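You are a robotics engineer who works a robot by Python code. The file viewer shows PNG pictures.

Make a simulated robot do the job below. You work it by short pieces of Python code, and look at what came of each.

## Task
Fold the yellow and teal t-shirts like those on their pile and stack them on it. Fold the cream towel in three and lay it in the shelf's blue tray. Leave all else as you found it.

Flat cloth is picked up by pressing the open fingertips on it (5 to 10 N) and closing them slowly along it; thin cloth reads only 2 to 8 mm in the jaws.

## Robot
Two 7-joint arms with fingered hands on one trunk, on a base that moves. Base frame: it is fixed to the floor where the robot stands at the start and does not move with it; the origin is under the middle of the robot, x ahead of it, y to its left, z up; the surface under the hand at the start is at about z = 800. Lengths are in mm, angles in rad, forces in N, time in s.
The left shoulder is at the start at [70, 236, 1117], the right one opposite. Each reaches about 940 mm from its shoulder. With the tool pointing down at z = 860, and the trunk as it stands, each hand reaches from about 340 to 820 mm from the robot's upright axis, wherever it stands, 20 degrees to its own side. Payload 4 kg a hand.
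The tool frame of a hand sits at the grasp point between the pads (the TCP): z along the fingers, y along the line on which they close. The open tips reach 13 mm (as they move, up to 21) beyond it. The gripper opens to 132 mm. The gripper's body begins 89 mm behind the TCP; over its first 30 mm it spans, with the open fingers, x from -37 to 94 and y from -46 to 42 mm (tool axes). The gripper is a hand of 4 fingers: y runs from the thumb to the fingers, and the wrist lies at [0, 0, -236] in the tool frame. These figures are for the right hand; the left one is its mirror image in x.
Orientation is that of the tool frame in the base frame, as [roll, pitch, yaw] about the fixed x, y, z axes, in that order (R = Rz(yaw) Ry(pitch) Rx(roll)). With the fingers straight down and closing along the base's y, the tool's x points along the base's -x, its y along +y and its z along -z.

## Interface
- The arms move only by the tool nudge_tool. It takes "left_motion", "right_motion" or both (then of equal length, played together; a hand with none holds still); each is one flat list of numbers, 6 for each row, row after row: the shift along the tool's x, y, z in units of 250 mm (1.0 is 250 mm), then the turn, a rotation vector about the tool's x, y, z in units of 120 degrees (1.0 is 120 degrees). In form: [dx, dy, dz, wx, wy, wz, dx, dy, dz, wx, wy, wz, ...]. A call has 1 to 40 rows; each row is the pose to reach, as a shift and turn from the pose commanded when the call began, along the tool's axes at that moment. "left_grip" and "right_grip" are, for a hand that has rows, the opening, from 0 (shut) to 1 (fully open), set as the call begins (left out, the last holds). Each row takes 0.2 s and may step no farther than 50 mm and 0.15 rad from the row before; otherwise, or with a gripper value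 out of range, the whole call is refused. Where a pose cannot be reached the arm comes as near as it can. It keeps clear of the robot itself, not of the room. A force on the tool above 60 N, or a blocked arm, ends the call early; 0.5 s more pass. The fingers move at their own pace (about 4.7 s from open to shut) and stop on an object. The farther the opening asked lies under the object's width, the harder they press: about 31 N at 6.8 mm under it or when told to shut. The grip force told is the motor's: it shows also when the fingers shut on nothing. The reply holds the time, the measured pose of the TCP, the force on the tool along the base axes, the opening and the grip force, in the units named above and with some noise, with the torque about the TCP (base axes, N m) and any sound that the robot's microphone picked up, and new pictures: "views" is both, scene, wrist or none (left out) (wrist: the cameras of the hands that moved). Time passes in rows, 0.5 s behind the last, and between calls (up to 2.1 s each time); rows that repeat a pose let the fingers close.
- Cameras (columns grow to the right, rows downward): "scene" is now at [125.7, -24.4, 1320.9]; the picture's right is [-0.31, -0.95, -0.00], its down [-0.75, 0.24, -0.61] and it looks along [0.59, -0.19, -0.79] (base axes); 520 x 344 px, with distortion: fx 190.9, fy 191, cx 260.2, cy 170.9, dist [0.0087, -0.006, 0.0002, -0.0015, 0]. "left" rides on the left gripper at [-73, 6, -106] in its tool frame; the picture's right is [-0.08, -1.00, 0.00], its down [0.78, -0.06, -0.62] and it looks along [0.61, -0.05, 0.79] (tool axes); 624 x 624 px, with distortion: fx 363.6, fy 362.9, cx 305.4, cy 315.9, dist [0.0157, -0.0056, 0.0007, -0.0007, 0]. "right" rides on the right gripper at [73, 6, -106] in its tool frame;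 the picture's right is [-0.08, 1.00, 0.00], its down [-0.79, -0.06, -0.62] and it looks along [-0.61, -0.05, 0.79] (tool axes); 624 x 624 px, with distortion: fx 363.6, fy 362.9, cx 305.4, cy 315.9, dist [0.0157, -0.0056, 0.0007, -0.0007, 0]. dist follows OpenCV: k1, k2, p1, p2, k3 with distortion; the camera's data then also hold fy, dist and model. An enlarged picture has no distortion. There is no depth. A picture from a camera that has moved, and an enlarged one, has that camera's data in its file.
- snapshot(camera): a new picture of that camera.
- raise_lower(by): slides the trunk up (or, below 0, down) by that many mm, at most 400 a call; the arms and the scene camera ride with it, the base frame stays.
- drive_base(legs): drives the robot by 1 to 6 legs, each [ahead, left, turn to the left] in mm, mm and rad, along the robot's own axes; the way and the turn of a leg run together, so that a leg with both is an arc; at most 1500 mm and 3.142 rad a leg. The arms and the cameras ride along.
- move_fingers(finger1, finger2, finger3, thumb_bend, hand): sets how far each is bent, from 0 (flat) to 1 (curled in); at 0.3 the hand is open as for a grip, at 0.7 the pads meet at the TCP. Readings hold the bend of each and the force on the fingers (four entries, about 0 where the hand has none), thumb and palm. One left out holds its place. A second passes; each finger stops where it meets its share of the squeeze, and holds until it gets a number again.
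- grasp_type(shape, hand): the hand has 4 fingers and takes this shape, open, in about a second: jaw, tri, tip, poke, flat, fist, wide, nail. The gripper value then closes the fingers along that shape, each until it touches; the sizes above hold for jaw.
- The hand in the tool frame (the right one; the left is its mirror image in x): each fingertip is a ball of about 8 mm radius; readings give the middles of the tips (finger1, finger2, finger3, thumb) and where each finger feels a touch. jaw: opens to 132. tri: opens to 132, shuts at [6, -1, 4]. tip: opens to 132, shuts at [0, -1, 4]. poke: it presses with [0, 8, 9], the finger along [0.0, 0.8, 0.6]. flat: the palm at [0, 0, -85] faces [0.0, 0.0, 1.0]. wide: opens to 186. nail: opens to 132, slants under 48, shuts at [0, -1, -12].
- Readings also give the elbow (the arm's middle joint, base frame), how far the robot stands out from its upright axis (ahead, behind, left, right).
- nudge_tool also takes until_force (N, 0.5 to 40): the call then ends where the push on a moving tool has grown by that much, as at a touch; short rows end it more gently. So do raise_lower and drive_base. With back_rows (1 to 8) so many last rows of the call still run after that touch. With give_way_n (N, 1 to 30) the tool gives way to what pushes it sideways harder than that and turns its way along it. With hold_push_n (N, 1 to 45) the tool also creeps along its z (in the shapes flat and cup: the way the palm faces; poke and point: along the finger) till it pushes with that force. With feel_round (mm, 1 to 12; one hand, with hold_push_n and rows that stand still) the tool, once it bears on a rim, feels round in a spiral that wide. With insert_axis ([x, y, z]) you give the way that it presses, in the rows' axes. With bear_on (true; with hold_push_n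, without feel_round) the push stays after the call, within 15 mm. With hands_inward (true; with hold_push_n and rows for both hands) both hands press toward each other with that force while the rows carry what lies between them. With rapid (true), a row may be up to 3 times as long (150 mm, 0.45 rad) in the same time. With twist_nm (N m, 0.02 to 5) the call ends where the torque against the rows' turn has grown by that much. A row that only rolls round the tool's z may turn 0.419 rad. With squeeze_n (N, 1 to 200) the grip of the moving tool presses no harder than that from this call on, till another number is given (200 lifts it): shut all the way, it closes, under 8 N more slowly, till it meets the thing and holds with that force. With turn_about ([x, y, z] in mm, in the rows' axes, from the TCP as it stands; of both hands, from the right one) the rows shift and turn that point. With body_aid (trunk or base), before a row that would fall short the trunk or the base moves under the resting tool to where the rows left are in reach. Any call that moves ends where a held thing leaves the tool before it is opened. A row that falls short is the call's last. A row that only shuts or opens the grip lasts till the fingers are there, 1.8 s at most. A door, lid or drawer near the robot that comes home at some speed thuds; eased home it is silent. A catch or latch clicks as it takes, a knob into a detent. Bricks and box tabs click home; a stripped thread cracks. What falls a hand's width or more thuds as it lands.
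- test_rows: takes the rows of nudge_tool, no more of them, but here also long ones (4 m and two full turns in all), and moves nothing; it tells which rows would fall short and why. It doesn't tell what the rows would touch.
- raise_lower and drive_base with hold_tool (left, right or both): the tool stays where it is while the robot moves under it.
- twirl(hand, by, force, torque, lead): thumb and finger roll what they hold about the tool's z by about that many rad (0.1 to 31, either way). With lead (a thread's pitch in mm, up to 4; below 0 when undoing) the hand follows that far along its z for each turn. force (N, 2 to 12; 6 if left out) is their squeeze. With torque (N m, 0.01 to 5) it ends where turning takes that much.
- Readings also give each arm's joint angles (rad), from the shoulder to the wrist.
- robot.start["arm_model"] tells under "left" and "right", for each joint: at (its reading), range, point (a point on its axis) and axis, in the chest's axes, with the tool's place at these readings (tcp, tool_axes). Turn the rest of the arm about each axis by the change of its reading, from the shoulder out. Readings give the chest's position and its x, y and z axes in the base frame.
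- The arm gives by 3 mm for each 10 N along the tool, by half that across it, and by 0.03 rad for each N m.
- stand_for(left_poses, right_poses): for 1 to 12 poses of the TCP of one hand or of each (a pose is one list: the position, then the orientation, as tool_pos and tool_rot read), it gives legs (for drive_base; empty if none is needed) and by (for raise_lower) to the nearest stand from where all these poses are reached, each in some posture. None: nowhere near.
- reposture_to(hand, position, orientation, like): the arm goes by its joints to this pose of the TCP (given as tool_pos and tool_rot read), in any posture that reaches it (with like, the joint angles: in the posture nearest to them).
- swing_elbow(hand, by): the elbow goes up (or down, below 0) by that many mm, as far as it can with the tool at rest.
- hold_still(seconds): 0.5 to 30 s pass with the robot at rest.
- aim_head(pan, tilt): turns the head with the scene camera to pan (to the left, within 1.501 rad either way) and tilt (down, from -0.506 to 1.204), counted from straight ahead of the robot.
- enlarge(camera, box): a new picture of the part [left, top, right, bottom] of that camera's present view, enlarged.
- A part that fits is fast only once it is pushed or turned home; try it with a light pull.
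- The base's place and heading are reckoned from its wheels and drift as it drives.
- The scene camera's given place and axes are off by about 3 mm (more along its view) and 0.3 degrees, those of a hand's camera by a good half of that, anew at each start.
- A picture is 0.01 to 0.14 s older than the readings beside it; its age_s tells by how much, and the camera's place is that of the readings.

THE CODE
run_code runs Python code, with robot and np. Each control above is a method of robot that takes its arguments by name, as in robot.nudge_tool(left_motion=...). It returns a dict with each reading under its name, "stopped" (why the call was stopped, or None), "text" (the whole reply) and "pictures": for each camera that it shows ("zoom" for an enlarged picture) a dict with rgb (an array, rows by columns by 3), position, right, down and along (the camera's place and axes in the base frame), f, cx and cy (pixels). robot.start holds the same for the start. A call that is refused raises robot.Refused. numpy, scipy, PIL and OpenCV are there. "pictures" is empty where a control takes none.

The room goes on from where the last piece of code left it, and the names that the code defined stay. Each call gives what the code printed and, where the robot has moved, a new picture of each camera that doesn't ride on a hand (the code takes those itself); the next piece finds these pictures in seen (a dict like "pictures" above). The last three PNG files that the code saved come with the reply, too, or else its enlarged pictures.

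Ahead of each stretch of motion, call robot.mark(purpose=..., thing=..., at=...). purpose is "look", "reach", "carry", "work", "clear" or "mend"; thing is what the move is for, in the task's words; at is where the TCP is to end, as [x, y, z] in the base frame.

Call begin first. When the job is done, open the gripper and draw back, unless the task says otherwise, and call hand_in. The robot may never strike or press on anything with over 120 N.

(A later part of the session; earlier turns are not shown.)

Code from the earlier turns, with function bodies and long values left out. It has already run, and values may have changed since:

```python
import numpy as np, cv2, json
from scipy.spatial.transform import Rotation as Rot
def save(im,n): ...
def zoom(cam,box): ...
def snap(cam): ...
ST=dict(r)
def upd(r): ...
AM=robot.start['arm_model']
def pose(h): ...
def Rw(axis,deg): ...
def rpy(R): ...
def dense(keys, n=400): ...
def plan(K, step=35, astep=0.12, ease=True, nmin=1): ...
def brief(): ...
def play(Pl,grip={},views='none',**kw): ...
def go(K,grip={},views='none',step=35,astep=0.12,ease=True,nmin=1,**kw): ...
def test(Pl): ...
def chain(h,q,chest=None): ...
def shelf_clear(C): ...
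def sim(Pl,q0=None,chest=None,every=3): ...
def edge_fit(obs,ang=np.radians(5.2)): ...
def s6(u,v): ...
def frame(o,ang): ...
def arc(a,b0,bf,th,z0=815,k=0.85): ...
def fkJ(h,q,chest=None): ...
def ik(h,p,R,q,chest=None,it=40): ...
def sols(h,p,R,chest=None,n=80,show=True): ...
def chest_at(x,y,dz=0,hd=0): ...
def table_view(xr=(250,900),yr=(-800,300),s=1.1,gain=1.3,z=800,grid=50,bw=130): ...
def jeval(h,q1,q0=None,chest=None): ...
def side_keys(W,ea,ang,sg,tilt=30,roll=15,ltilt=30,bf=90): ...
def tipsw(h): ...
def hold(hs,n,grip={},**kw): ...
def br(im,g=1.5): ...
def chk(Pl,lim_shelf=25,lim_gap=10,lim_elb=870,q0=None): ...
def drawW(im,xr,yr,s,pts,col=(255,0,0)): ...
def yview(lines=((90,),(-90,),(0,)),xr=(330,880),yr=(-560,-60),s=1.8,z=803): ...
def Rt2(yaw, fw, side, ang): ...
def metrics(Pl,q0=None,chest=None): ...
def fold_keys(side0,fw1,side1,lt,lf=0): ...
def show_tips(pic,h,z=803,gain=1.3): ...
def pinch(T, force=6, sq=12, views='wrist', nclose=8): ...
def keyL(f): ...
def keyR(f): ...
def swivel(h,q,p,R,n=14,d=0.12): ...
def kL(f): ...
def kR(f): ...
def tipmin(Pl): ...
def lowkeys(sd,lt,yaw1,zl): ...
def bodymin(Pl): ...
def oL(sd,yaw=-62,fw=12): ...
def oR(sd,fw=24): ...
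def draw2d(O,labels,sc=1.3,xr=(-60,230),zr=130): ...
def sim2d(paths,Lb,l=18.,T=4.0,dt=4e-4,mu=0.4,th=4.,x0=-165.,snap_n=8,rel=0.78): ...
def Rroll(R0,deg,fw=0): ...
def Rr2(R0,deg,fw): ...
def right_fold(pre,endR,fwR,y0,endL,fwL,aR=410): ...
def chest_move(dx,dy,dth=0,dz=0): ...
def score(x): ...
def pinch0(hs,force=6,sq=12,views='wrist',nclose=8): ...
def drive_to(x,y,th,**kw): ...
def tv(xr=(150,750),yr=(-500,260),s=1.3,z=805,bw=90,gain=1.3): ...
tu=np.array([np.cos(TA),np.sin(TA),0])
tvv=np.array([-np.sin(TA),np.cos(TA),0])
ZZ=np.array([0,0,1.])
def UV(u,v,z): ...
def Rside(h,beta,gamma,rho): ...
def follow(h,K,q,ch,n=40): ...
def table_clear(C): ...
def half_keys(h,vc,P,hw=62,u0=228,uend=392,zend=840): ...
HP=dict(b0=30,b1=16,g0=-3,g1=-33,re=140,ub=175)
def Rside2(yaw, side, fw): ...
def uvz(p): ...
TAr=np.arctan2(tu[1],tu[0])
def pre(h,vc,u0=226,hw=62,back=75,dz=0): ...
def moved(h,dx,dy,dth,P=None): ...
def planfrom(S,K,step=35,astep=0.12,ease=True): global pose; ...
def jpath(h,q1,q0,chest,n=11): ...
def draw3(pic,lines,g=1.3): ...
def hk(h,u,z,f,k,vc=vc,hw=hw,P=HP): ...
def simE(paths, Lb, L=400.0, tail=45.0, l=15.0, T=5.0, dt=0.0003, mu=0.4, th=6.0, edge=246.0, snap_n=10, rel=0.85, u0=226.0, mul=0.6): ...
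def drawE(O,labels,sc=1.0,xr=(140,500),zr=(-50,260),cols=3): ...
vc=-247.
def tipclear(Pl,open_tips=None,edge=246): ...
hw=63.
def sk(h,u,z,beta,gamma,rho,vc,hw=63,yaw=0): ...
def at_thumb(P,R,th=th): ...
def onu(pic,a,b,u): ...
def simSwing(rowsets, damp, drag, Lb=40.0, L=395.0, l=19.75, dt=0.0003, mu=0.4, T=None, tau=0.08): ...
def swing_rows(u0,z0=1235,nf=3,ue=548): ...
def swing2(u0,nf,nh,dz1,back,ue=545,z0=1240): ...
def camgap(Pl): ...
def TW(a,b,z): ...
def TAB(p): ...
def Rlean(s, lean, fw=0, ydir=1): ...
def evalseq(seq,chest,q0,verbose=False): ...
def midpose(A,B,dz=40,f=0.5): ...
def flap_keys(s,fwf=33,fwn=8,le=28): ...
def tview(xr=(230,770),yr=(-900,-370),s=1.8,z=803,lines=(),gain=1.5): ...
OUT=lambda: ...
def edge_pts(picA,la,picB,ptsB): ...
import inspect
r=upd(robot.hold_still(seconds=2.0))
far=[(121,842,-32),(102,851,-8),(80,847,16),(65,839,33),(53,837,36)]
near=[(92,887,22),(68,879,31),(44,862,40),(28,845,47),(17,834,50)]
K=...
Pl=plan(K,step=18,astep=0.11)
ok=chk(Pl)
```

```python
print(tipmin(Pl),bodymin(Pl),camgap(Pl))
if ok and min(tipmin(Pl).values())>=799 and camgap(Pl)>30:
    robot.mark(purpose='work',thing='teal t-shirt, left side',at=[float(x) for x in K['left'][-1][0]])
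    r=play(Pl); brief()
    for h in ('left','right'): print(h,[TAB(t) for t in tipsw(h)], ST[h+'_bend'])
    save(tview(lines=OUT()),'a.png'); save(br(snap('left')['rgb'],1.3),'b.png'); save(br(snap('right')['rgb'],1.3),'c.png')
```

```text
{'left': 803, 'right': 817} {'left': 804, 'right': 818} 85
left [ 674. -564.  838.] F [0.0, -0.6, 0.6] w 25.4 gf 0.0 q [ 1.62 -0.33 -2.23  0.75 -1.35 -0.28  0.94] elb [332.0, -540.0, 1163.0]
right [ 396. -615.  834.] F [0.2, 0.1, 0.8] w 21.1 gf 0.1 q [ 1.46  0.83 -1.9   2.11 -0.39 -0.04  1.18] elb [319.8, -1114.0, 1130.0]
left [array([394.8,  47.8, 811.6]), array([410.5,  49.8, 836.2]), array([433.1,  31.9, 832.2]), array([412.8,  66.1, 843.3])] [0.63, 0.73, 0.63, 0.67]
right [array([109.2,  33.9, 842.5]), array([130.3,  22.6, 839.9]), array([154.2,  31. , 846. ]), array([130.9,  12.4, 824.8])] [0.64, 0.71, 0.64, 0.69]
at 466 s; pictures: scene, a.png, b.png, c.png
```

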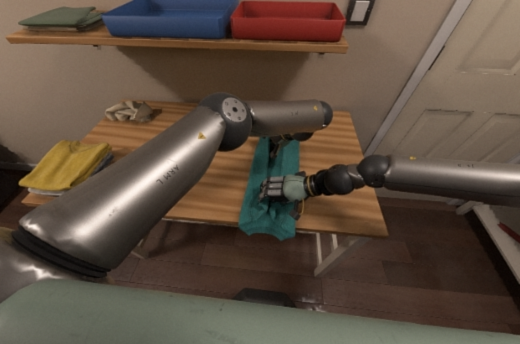

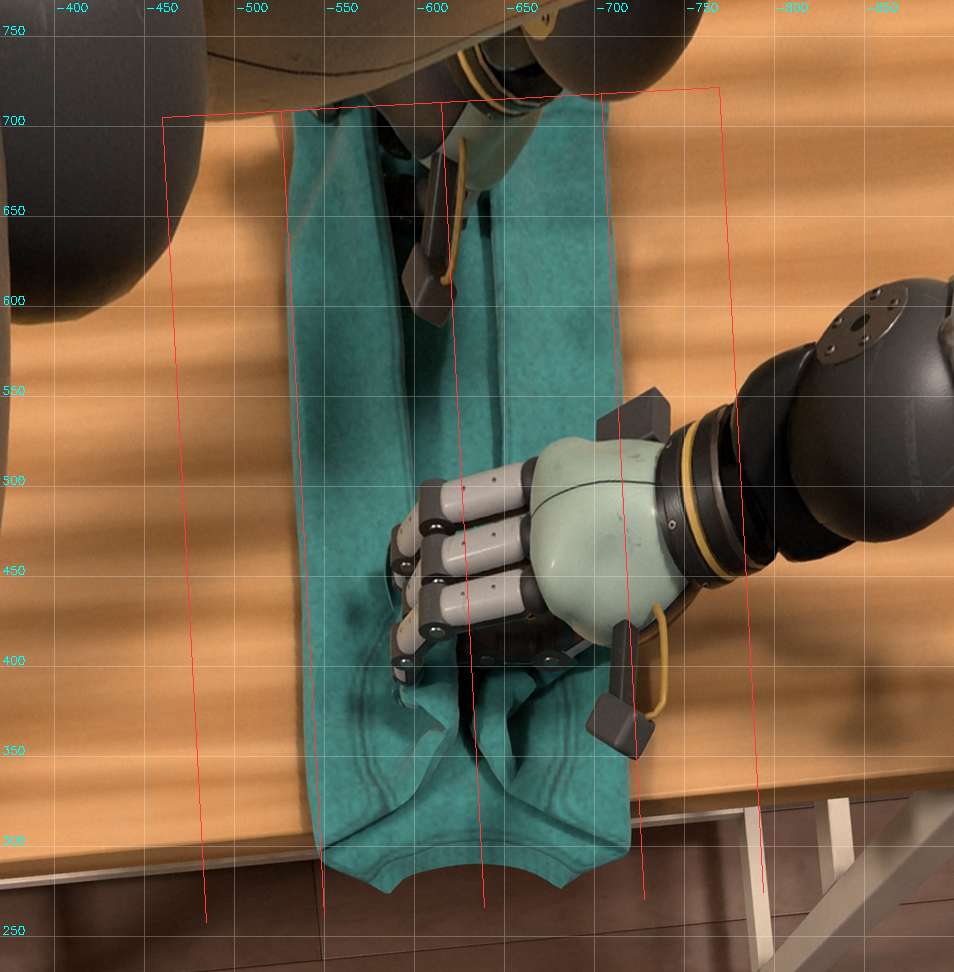

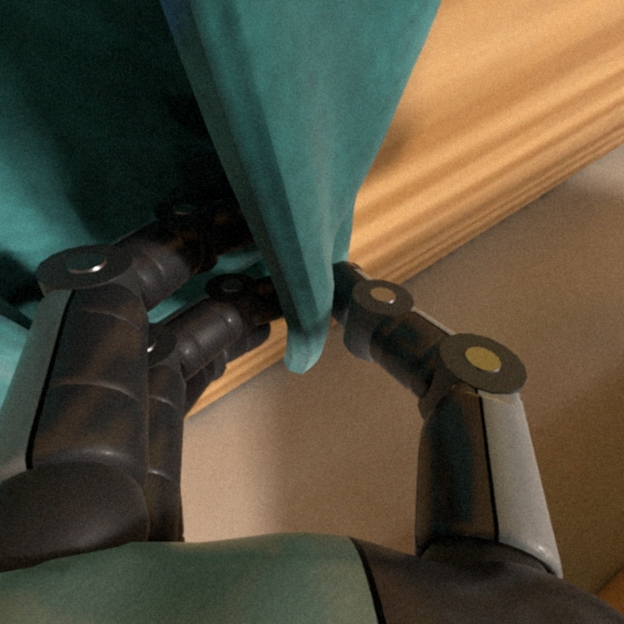

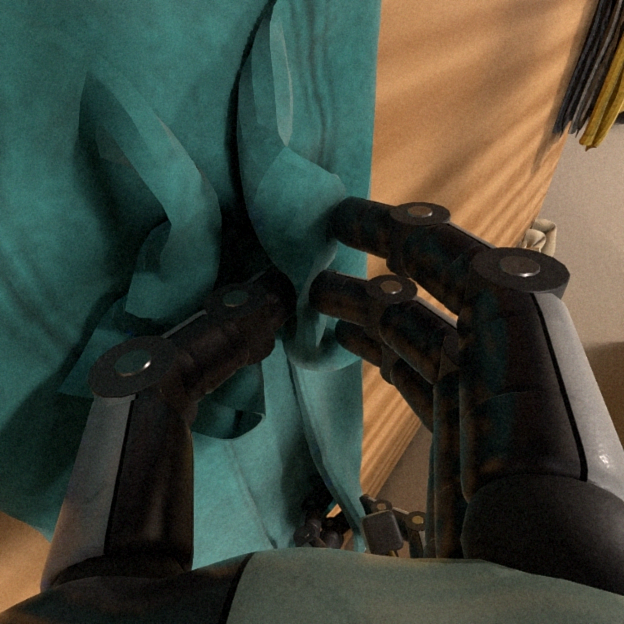

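```python
Kw={'left':[(TW(410,26,842),Rlean(1,36,32,1)),(TW(406,0,860),Rlean(1,32,32,1)),(TW(385,5,915),Rlean(1,15,28,1))],
    'right':[(TW(130,-4,849),Rlean(1,50,4,-1)),(TW(128,-30,873),Rlean(1,48,4,-1)),(TW(122,-62,905),Rlean(1,40,4,-1))]}
Pw=plan(Kw,step=20,astep=0.11); okw=chk(Pw); print(tipmin(Pw),bodymin(Pw),camgap(Pw))
if okw:
    robot.mark(purpose='clear',thing='teal t-shirt, left side',at=[float(x) for x in Kw['left'][-1][0]])
    r=upd(robot.move_fingers(finger1=.46,finger2=.46,finger3=.46,thumb_bend=.66,hand='right')); print(r['stopped'])
    r=upd(robot.move_fingers(finger1=.61,finger2=.61,finger3=.61,thumb_bend=.57,hand='left')); print(r['stopped'])
    r=upd(robot.hold_still(seconds=0.6)); print(r['left_bend'],r['right_bend'])
    save(br(snap('left')['rgb'],1.3),'b.png'); save(br(snap('right')['rgb'],1.3),'c.png')
```

```text
n 9 {'gap': 86, 'shelf': 94, 'elb': 1131, 'err': 0} OK 
{'left': 804, 'right': 821} {'left': 830, 'right': 821} 87
None
None
[0.62, 0.61, 0.61, 0.56] [0.46, 0.46, 0.46, 0.66]
at 469 s; pictures: scene, b.png, c.png
```

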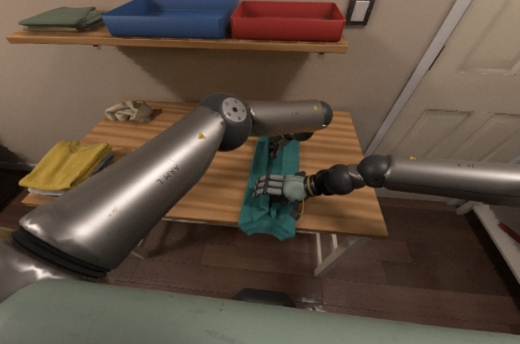

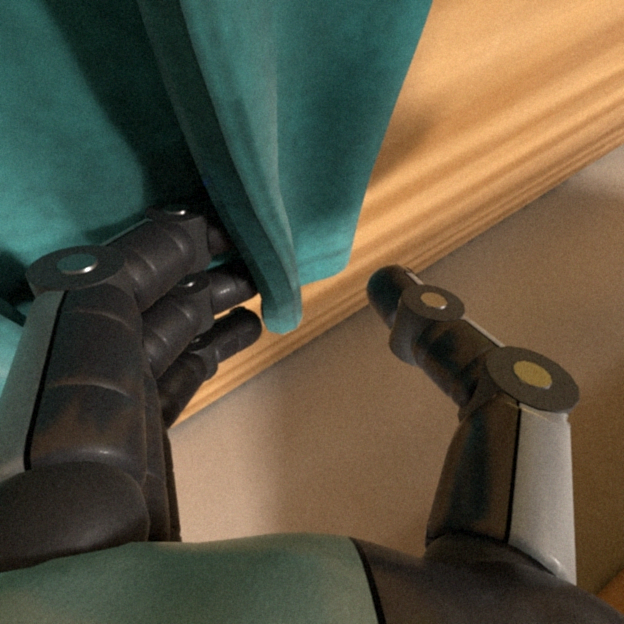

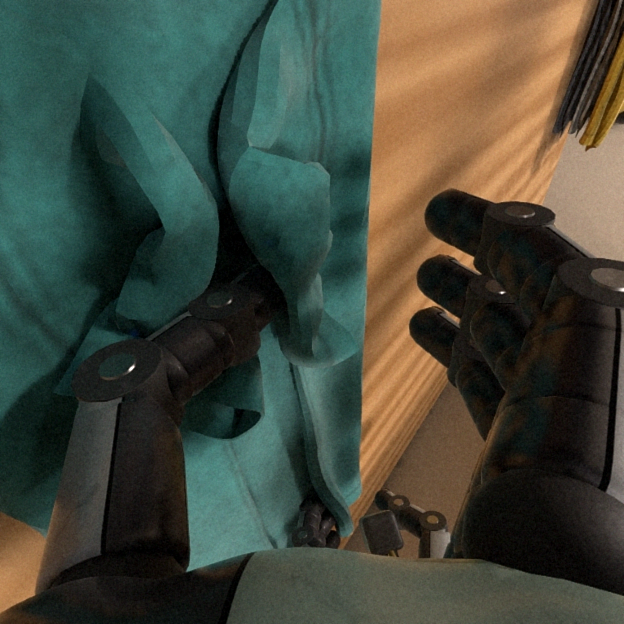

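```python
Pw=plan(Kw,step=20,astep=0.11); okw=chk(Pw); print(tipmin(Pw),bodymin(Pw),camgap(Pw))
if okw and min(tipmin(Pw).values())>=800:
    r=play(Pw); brief()
    save(tview(lines=OUT()),'a.png'); save(br(snap('left')['rgb'],1.3),'b.png'); save(br(snap('right')['rgb'],1.3),'c.png')
```

```text
n 9 {'gap': 86, 'shelf': 94, 'elb': 1131, 'err': 0} OK 
{'left': 803, 'right': 815} {'left': 830, 'right': 822} 87
left [ 650. -613.  915.] F [-0.1, -0.8, 0.7] w 44.5 gf 0.0 q [ 1.78 -0.09 -1.87  1.08 -1.39 -0.21  1.06] elb [341.8, -465.0, 1230.0]
right [ 391. -695.  905.] F [-0.1, 0.2, 0.6] w 52.6 gf 0.1 q [ 1.73  1.   -1.84  2.28 -0.72  0.08  1.35] elb [280.0, -1160.1, 1191.9]
at 471 s; pictures: scene, a.png, b.png, c.png
```

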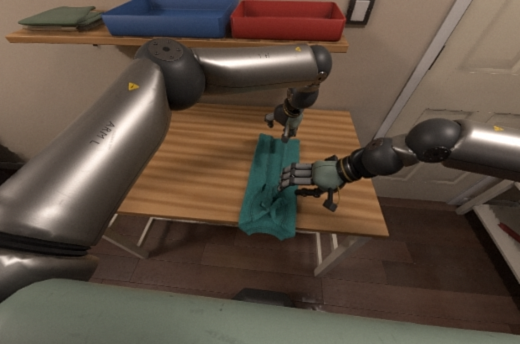

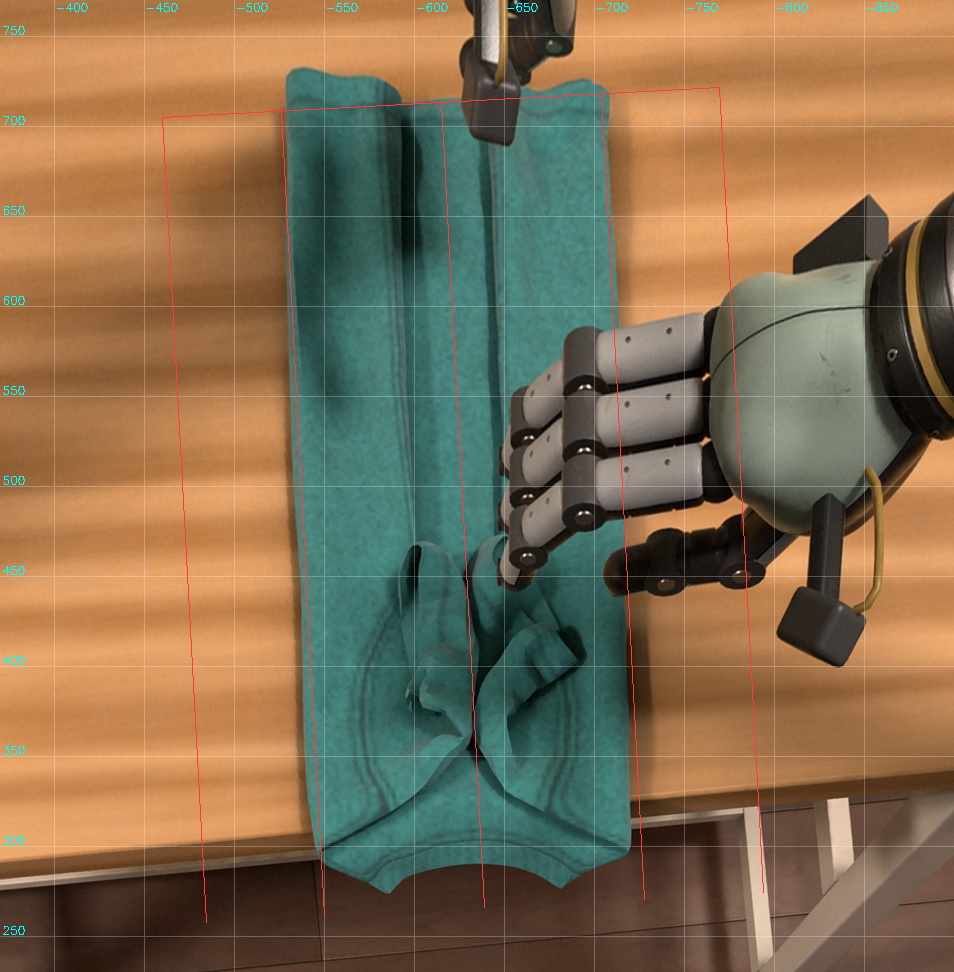

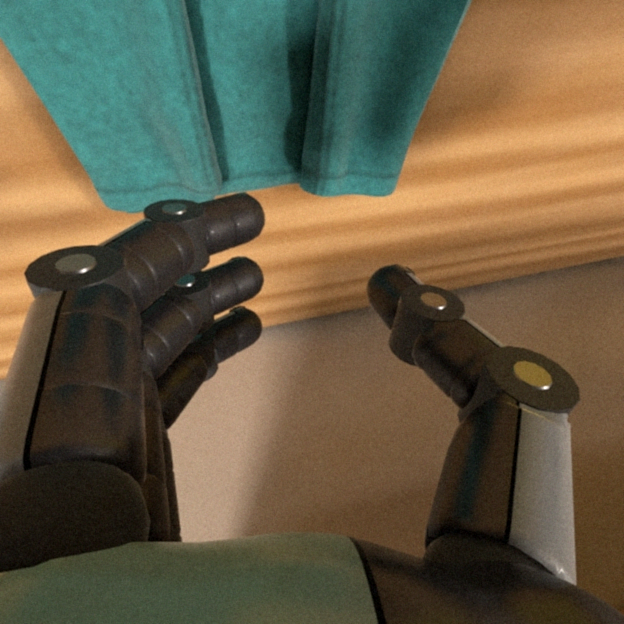

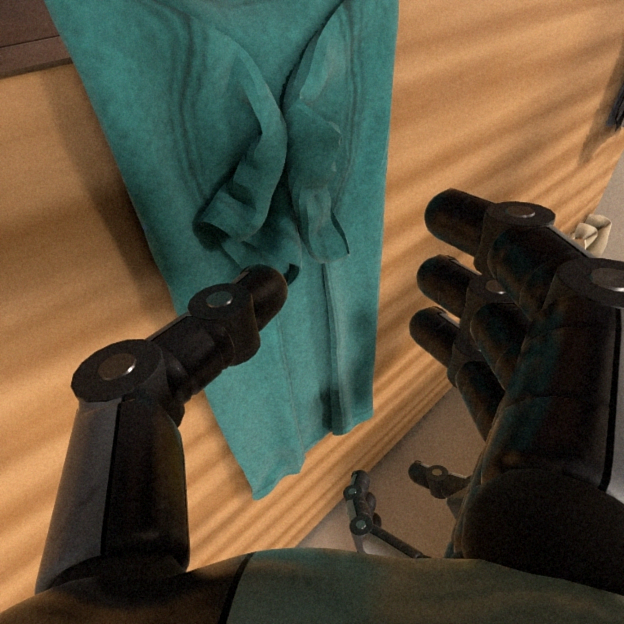

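```python
print(HP,vc,hw,TAr,tu,tvv)
for p in [(700,-619),(500,-624.5),(310,-630.5),(292,-548),(297,-720),(275,-585),(278,-682),(308,-540),(326,-725),(715,-620)]: print(p,uvz(np.array([*p,803])))
```

```text
{'b0': 30, 'b1': 16, 'g0': -3, 'g1': -33, 're': 140, 'ub': 175} -247.0 63.0 0.09075712110370515 [0.9958844  0.09063258 0.        ] [-0.09063258  0.9958844   0.        ]
(700, -619) [ 641.  -679.9  803. ]
(500, -624.5) [ 441.3 -667.2  803. ]
(310, -630.5) [ 251.6 -656.   803. ]
(292, -548) [ 241.1 -572.2  803. ]
(297, -720) [ 230.5 -744.   803. ]
(275, -585) [ 220.8 -607.5  803. ]
(278, -682) [ 215.  -704.4  803. ]
(308, -540) [ 257.8 -565.7  803. ]
(326, -725) [ 258.9 -751.6  803. ]
(715, -620) [ 655.9 -682.3  803. ]
at 471 s; pictures: none, as the robot has not moved
```

```python
SC=UV(258,-656.5,0); SY=-3.5; vc=-656.5
def rotP(P,yaw=None,c=None):
    Q=Rw(ZZ,SY if yaw is None else yaw); c=SC if c is None else c
    return (c+Q@(P[0]-c),Q@P[1])
keysH=[(220,814,0,0),(212,870,.1,.2),(202,950,.25,.36),(192,1012,.4,.48),(172,1036,.47,.54),(220,1006,.6,.68),(287,958,.75,.85),(352,895,.92,.96),(396,846,1,1)]
HH=('left','right')
bx,by,bh=ST['robot x, y, heading']; print(uvz([bx,by,0]),ST['chest position'],ST['trunk travel left (down, up)'])
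qlow=np.array([0.06,1.0,-0.61,1.9,-0.18,0.44,0.52])
rg=np.array(AM['right']['range']); print(rg.T, np.array(AM['left']['range']).T)
for (ub,vb,dth,dz) in [(-313,-655,0,0),(-313,-655,0,-50),(-313,-622,np.radians(-3.7),0),(-280,-655,0,0)]:
    B=UV(ub,vb,0); ch=chest_move(B[0]-bx,B[1]-by,dth,dz)
    S={h:rotP(hk(h,237,800,0,0,vc=vc,hw=60)) for h in HH}
    q0={h:ik(h,*S[h],qlow,ch,100)[0] for h in HH}
    Pl=planfrom(S,{h:[rotP(hk(h,*k,vc=vc,hw=60)) for k in keysH] for h in HH})
    m,q=metrics(Pl,q0,ch); print((ub,vb,round(dth,2),dz),m)
    for h in HH: print('  ',h,np.round(q0[h],2),np.round(q[h],2))
```

```text
[-106.5 -667.4    0. ] [-43.3, -677.2, 1166.1] [-646.0, 294.0]
[[-1.15192 -0.40143 -2.56563  0.03491 -1.46608 -2.00713 -3.00197]
 [ 2.96706  2.56563  2.56563  2.51327  1.46608  2.00713  3.00197]] [[-1.15192 -0.40143 -2.56563  0.03491 -1.46608 -2.00713 -3.00197]
 [ 2.96706  2.56563  2.56563  2.51327  1.46608  2.00713  3.00197]]
(-313, -655, 0, 0) {'gap': 175, 'shelf': 260, 'elb': 912, 'err': 0}
   left [ 0.28  0.76 -0.75  1.66 -0.32  0.43  0.41] [ 1.09  0.36 -0.77  0.79 -1.25  0.17  2.8 ]
   right [ 0.17  0.76 -0.71  1.77 -0.19  0.3   0.41] [ 0.87  0.35 -0.38  1.02 -1.32 -0.16  2.85]
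(-313, -655, 0, -50) {'gap': 175, 'shelf': 262, 'elb': 877, 'err': 22}
   left [ 0.29  0.81 -0.7   1.79 -0.33  0.35  0.5 ] [ 1.09  0.32 -0.54  0.83 -1.39 -0.01  2.81]
   right [ 0.18  0.82 -0.67  1.9  -0.21  0.21  0.49] [ 0.91  0.33 -0.28  1.08 -1.42 -0.24  2.93]
(-313, -622, np.float64(-0.06), 0) {'gap': 175, 'shelf': 262, 'elb': 915, 'err': 0}
   left [ 0.22  0.77 -0.72  1.71 -0.25  0.37  0.42] [ 0.98  0.37 -0.58  0.9  -1.28  0.01  2.83]
   right [ 0.23  0.76 -0.73  1.71 -0.26  0.36  0.41] [ 0.98  0.36 -0.57  0.9  -1.27  0.    2.83]
(-280, -655, 0, 0) {'gap': 175, 'shelf': 263, 'elb': 905, 'err': 9}
   left [ 0.2   0.81 -0.74  1.76 -0.27  0.41  0.41] [ 0.9   0.35 -0.45  1.   -1.37 -0.08  2.81]
   right [ 0.08  0.8  -0.71  1.86 -0.14  0.28  0.39] [ 0.74  0.33 -0.23  1.2  -1.4  -0.27  2.9 ]
at 471 s; pictures: none, as the robot has not moved
```

```python
def SP(u,dv,z): return rotP((UV(u,vc+dv,z),np.eye(3)))[0]
RL={'left':Rlean(1,-38,4,1),'right':Rlean(1,38,4,-1)}
TH={h:np.array(ST[h+'_fingertips'])[3] for h in HH}; print(TH)
SG={'left':1,'right':-1}
def thp(h,u,dv,z,R=None): return at_thumb(SP(u,SG[h]*dv,z),RL[h] if R is None else R,TH[h])
K={'left':[(TW(300,60,925),Rlean(1,-8,20,1)),thp('left',345,82,885),thp('left',316,73,845),thp('left',314,72,821)],
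   'right':[thp('right',318,88,888),thp('right',316,80,868),thp('right',314,73,842),thp('right',314,72,821)]}
Pl=plan(K,step=32,astep=0.11); ok=chk(Pl); print(tipmin(Pl),bodymin(Pl),camgap(Pl))
for h in HH: print(h,[uvz(np.array(t)@K[h][-1][1].T+K[h][-1][0]) for t in ST[h+'_fingertips']])
```

```text
{'left': array([  0.2, -32.7,   3.6]), 'right': array([ -0.1, -15.9,   4.9])}
n 14 {'gap': 132, 'shelf': 94, 'elb': 1116, 'err': 0} OK 
{'left': 813, 'right': 813} {'left': 843, 'right': 834} 46
left [array([ 293.6, -633.5,  851.5]), array([ 316.9, -631.7,  853.5]), array([ 340.5, -633. ,  855.2]), array([ 318.3, -588.1,  821. ])]
right [array([ 288.2, -679. ,  858.8]), array([ 311.2, -680.6,  860.2]), array([ 334. , -683.7,  861.3]), array([ 309.5, -731.8,  821. ])]
at 471 s; pictures: scene
```

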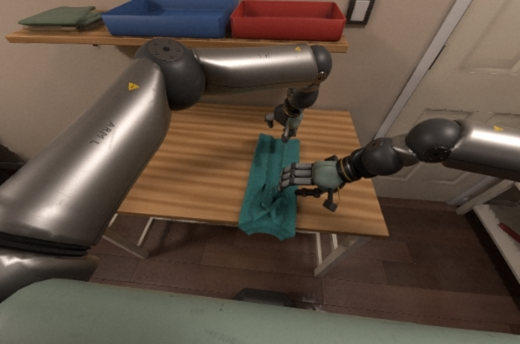

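```python
robot.mark(purpose='reach',thing='teal t-shirt, shoulders',at=[float(x) for x in K['left'][-1][0]])
r=play(Pl); brief()
if not r['stopped']:
    ax=[0,float(-np.sin(np.radians(38))),float(np.cos(np.radians(38)))]
    print([np.round(pose(h)[1]@ax,2) for h in HH])
    for h in HH: print(h,uvz(tipsw(h)[3]))
    save(tview(lines=OUT()),'a.png'); save(br(snap('left')['rgb'],1.3),'b.png'); save(br(snap('right')['rgb'],1.3),'c.png')
```

```text
left [ 371. -581.  844.] F [-0.2, -0.6, 0.7] w 44.5 gf 0.1 q [ 1.45  0.96 -1.69  2.2  -0.79  0.02  1.15] elb [195.8, -147.9, 1137.1]
right [ 373. -691.  834.] F [0.1, 0.3, 0.5] w 52.6 gf 0.0 q [ 1.6   0.95 -1.93  2.25 -0.63 -0.06  1.25] elb [293.9, -1146.9, 1164.0]
[array([ 0.05,  0.  , -1.  ]), array([ 0.05,  0.  , -1.  ])]
left [ 317.9 -588.9  821.5]
right [ 309.1 -731.7  820.8]
at 475 s; pictures: scene, a.png, b.png, c.png
```

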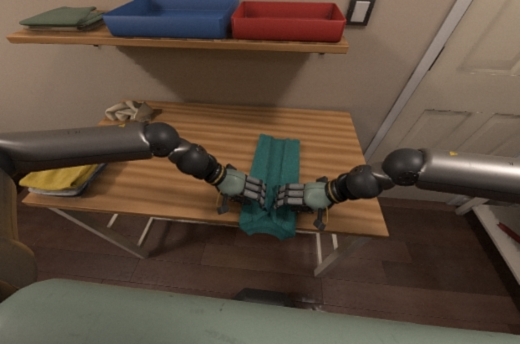

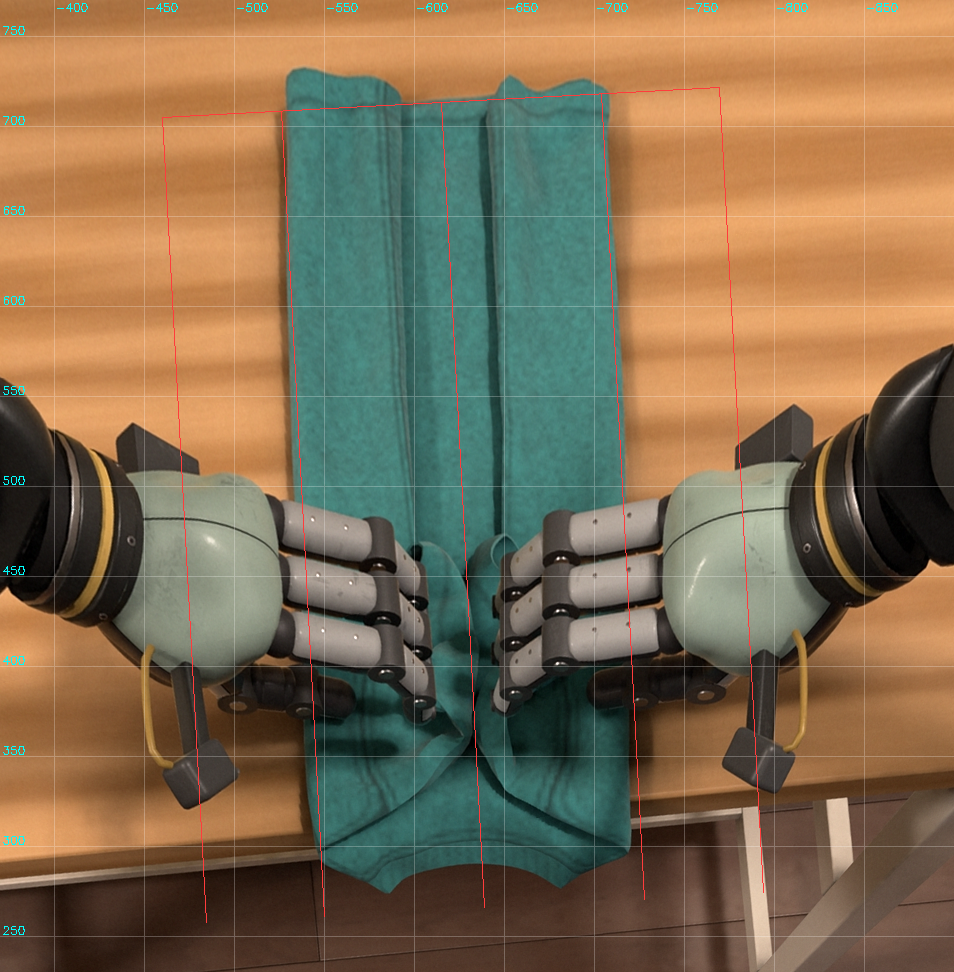

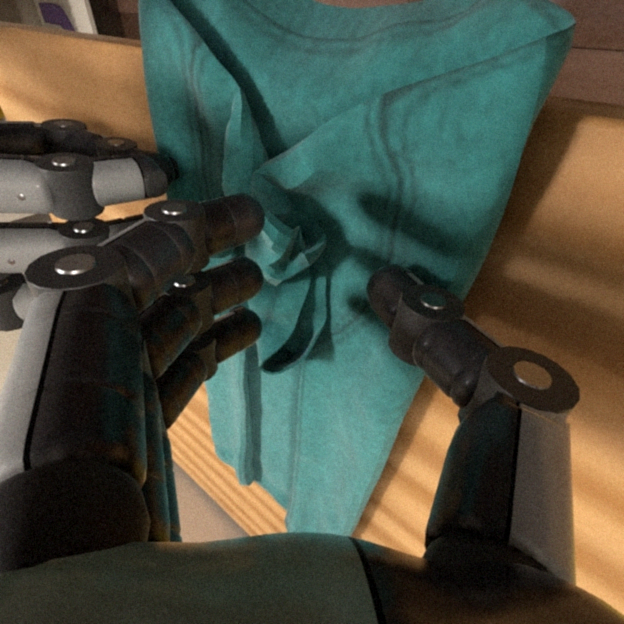

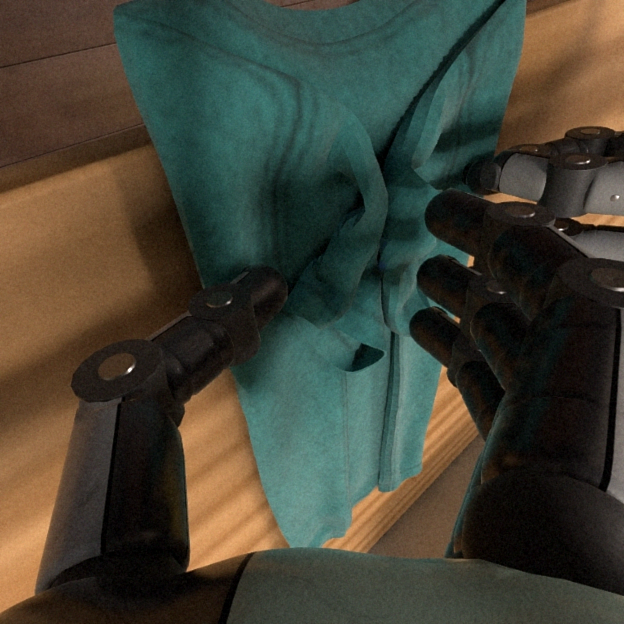

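```python
sa=Rw(ZZ,SY)@tu
robot.mark(purpose='work',thing='teal t-shirt, draw to the table edge',at=[float(x) for x in pose('left')[0]-30*sa])
try: r=hold(HH,6,hold_push_n=5,insert_axis=ax); kw=dict(hold_push_n=5,insert_axis=ax)
except robot.Refused as e:
    print('refused',e); r=hold(HH,6,hold_push_n=5); kw=dict(hold_push_n=5)
brief()
for h in HH: print(h,uvz(tipsw(h)[3]),ST[h+'_finger forces'])
if not r['stopped'] and all(ST[h+'_wrist_force'][2]>3 for h in HH):
    Pl=plan({h:[(pose(h)[0]-31*sa,pose(h)[1])] for h in HH},step=6)
    r=play(Pl,**kw); brief()
    for h in HH: print(h,uvz(tipsw(h)[3]))
save(tview(lines=OUT()),'a.png')
```

```text
left [ 372. -580.  837.] F [-0.3, -0.6, 0.9] w 44.5 gf 0.0 q [ 1.43  0.96 -1.7   2.19 -0.78  0.01  1.13] elb [195.9, -149.1, 1133.1]
right [ 374. -690.  824.] F [0.0, -0.1, 0.9] w 52.6 gf 0.1 q [ 1.58  0.94 -1.94  2.24 -0.62 -0.07  1.23] elb [295.2, -1145.9, 1159.1]
left [ 318.9 -588.2  813.7] [0.0, 0.0, 0.0, 0.0, 0.0, 0.0]
right [ 310.1 -731.1  810.9] [0.0, 0.0, 0.0, 0.0, 0.0, 0.0]
at 477 s; pictures: scene, a.png
```

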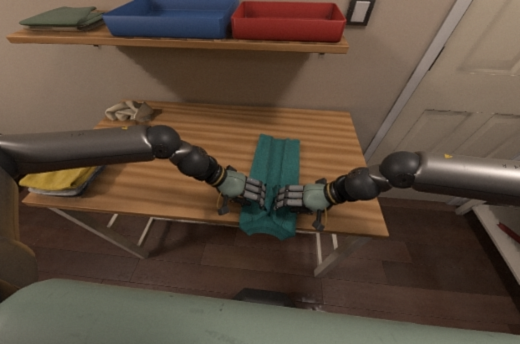

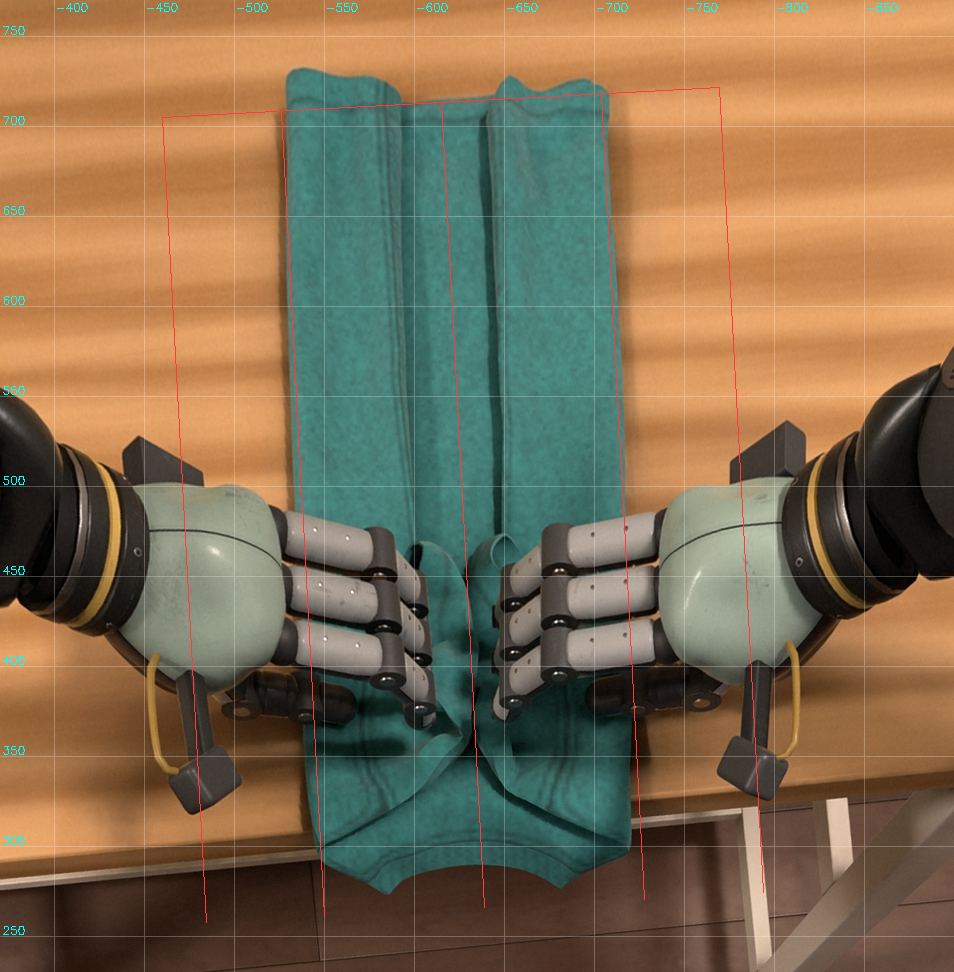

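```python
Pl=plan({h:[(pose(h)[0]-31*sa,pose(h)[1])] for h in HH},step=6)
Pl={h:[pose(h)]*5+Pl[h] for h in HH}
r=play(Pl,**kw); brief()
for h in HH: print(h,uvz(tipsw(h)[3]),ST[h+'_finger forces'])
save(tview(lines=OUT()),'a.png')
```

```text
left [ 342. -581.  831.] F [1.2, -0.2, 4.9] w 41.7 gf 0.0 q [ 1.4   1.   -1.7   2.27 -0.77 -0.05  1.14] elb [182.9, -141.0, 1128.1]
right [ 344. -692.  819.] F [1.2, 0.3, 4.4] w 49.5 gf 0.0 q [ 1.54  0.97 -1.95  2.32 -0.61 -0.15  1.23] elb [287.9, -1153.1, 1151.0]
left [ 287.9 -588.3  811.2] [0.1, 0.0, 0.1, 0.0, 0.0, 0.0]
right [ 279.7 -729.3  810.2] [0.0, 0.0, 0.0, 0.1, 0.1, 0.0]
at 480 s; pictures: scene, a.png
```

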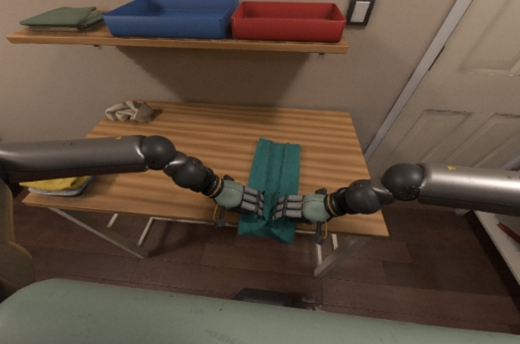

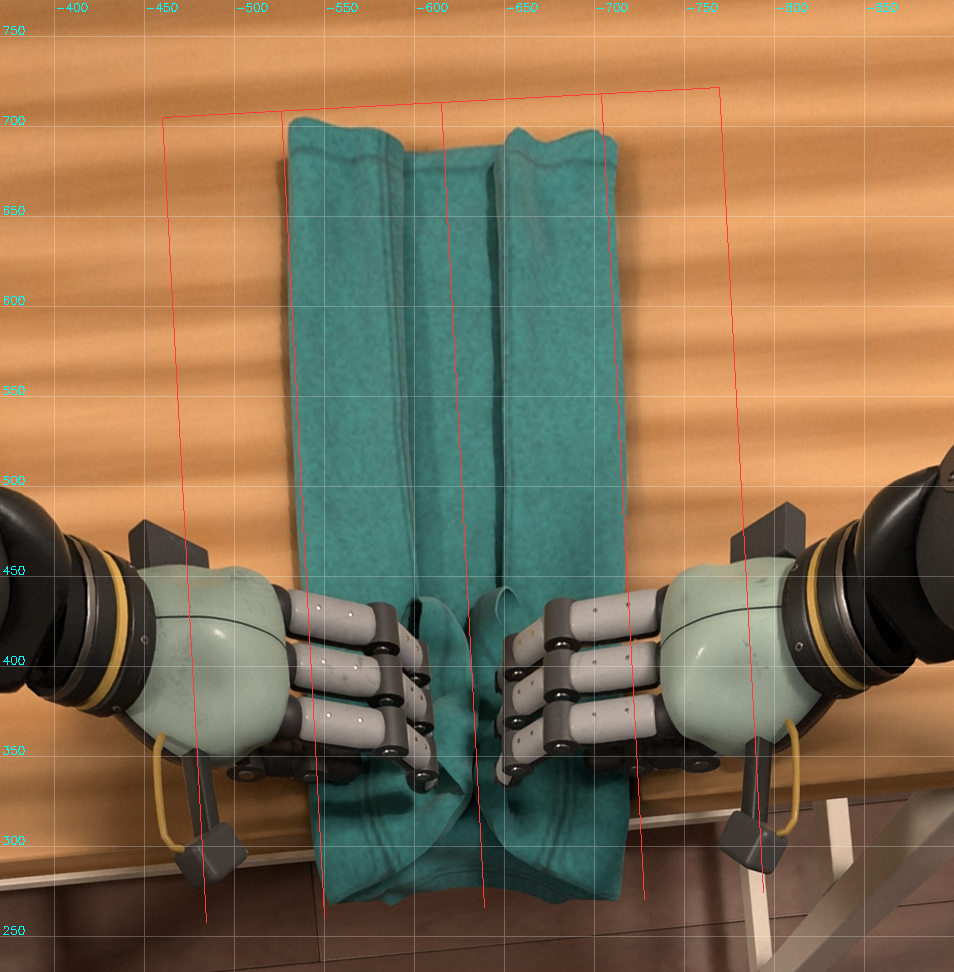

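```python
sb=Rw(ZZ,SY)@tvv
K={h:[(pose(h)[0]+[0,0,22]+SG[h]*8*sb,pose(h)[1]),(pose(h)[0]+[0,0,45]+SG[h]*60*sb,pose(h)[1])] for h in HH}
Pl=plan(K,step=25); ok=chk(Pl)
if ok:
    robot.mark(purpose='clear',thing='teal t-shirt',at=[float(x) for x in K['left'][-1][0]])
    r=play(Pl)
    if not r['stopped']:
        robot.mark(purpose='reach',thing='teal t-shirt, shoulders',at=[float(x) for x in SP(237,60,793)])
        B=UV(-313,-648,0); r=drive_to(B[0],B[1],ST['robot x, y, heading'][2]); brief(); print(ST['chest position'])
        save(tview(xr=(200,740),lines=OUT()),'a.png')
```

```text
n 6 {'gap': 135, 'shelf': 302, 'elb': 1131, 'err': 0} OK 
drive [-206.41   20.06    0.  ] None [-257.0, -677.8, 0.092] []
left [ 129. -521.  874.] F [-0.1, -0.6, 0.6] w 44.1 gf 0.0 q [ 1.48  1.19 -1.63  2.31 -0.87  0.13  1.1 ] elb [-85.0, -111.0, 1152.1]
right [ 135. -752.  863.] F [-0.3, 0.5, 0.4] w 52.6 gf 0.0 q [ 1.65  1.2  -1.9   2.39 -0.74  0.02  1.19] elb [15.9, -1200.9, 1169.9]
[-254.9, -676.1, 1167.9]
at 483 s; pictures: scene, a.png
```

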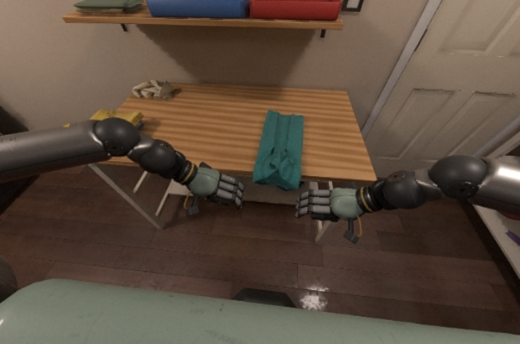

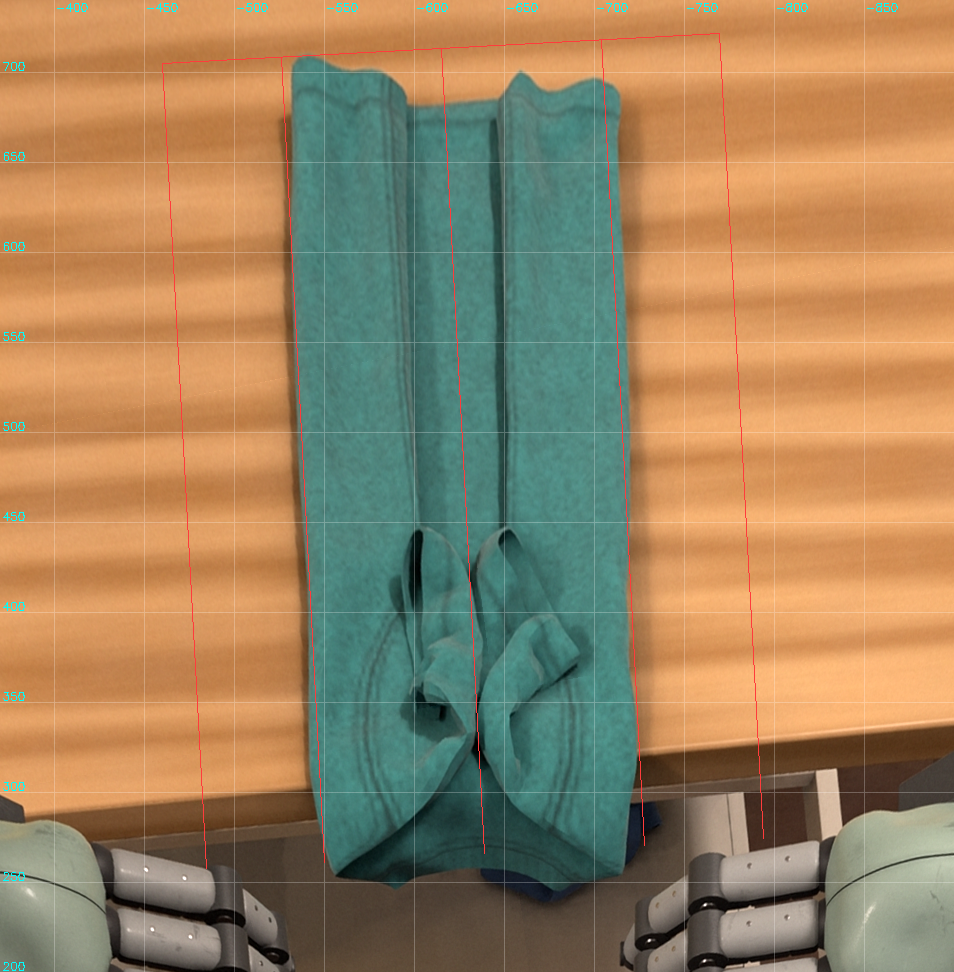

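```python
print(uvz([303,-540,800]),uvz([321,-725,800]),uvz([310,-632.5,800]),uvz([600,-625,800]),uvz([683,-620,800]))
EU=253; vc=-658.0; SC=UV(EU,vc,0)
PRE={h:rotP(pre(h,vc,u0=EU-21,hw=60,back=110,dz=-6)) for h in HH}
for h in HH:
    q1,e=ik(h,*PRE[h],qlow,None,100); print(h,uvz(PRE[h][0]),np.round(q1,2),e,jeval(h,q1)); jpath(h,q1,np.array(ST[h+'_joint angles']),None,6)
    globals()['Q_'+h]=q1
```

```text
[ 252.8 -565.2  800. ] [ 254.  -751.1  800. ] [ 251.4 -658.   800. ] [ 540.9 -676.8  800. ] [ 624.  -679.4  800. ]
left [ 186.7 -498.5  801.8] [ 0.1   0.99 -0.66  1.75 -0.23  0.6   0.46] 0.04138768785323793 dev 78 minz 802 shelf 490 elbz 963
0.0 tcp [  78.4 -529.4  875.1] elb [ -94.9 -101.1 1151.4] wr [  67.2 -383.1 1060.4] tclr 184 f [ 0.1 -0.6 -0.8]
0.2 tcp [  95.5 -568.3  875.3] elb [ -91.3 -107.8 1110.5] wr [  91.7 -386.2 1026. ] tclr 161 f [ 0.1 -0.8 -0.6]
0.4 tcp [ 119.3 -589.8  874.6] elb [-100.4 -114.6 1067. ] wr [ 109.5 -380.4  984. ] tclr 134 f [ 0.1 -0.9 -0.5]
0.6 tcp [ 147.7 -587.4  865.8] elb [-123.1 -121.3 1025.1] wr [ 117.3 -363.   933.7] tclr 102 f [ 0.2 -0.9 -0.3]
0.8 tcp [ 173.9 -557.2  842.4] elb [-159.  -127.8  989.1] wr [ 110.  -332.1  876. ] tclr 71 f [ 0.4 -0.9 -0.1]
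1.0 tcp [ 186.7 -498.5  801.8] elb [-206.3 -134.2  963.2] wr [  81.4 -287.3  814.1] tclr 61 f [ 0.5 -0.8 -0.1]
right [ 167.7 -808.2  801.8] [-0.09  1.03 -0.59  1.87 -0.05  0.5   0.48] 0.06763351359033305 dev 93 minz 802 shelf 521 elbz 973
0.0 tcp [  64.8 -760.3  865. ] elb [  -92.6 -1196.8  1171.3] wr [  43.2 -904.6 1050.8] tclr 192 f [ 0.   0.6 -0.8]
0.2 tcp [  76.1 -711.4  867.7] elb [  -87.2 -1190.7  1123.1] wr [  64.4 -894.6 1016.5] tclr 174 f [-0.   0.8 -0.6]
0.4 tcp [  97.4 -684.1  872. ] elb [  -99.6 -1185.1  1072.3] wr [  79.2 -895.7  975.7] tclr 151 f [-0.   0.9 -0.4]
0.6 tcp [ 127.5 -688.3  867.5] elb [ -130.6 -1180.3  1025.7] wr [  84.1 -912.8  927. ] tclr 122 f [ 0.1  1.  -0.3]
0.8 tcp [ 156.5 -729.6  844.6] elb [ -178.4 -1176.2   990.5] wr [  72.8 -949.   871.4] tclr 93 f [ 0.3  1.  -0.1]
1.0 tcp [ 167.7 -808.1  801.8] elb [ -238.6 -1172.9   972.8] wr [   37.5 -1004.9   814.1] tclr 89 f [ 0.5  0.9 -0.1]
at 483 s; pictures: none, as the robot has not moved
```

```python
for h in HH:
    p,R=PRE[h]; PRE[h]=(p-18*sa+SG[h]*5*sb,R)
for h in HH:
    r=upd(robot.move_fingers(finger1=.5,finger2=.5,finger3=.5,thumb_bend=.48,hand=h))
    q1,e=ik(h,*PRE[h],globals()['Q_'+h],None,100)
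    r=upd(robot.reposture_to(hand=h,position=[float(x) for x in PRE[h][0]],orientation=[float(x) for x in Rot.from_matrix(PRE[h][1]).as_euler('xyz')],like=[float(x) for x in q1])); print(h,r['stopped'])
    if r['stopped']: break
brief()
PL,PR=snap('left'),snap('right')
save(br(PL['rgb'],1.4),'b.png'); save(br(PR['rgb'],1.4),'c.png')
ZS=zoom('scene',[235,140,325,200]); save(br(ZS['rgb'],1.6),'a.png')
```

```text
left None
right None
left [ 213. -476.  802.] F [0.0, -0.8, 1.0] w 74.9 gf 0.1 q [ 0.02  1.02 -0.62  1.79 -0.2   0.61  0.46] elb [-209.1, -147.1, 972.0]
right [ 223. -796.  802.] F [-0.3, 0.7, 1.0] w 74.9 gf 0.1 q [-0.16  1.06 -0.58  1.91 -0.01  0.5   0.48] elb [-140.9, -1198.8, 984.1]
at 494 s; pictures: scene, b.png, c.png, a.png
```

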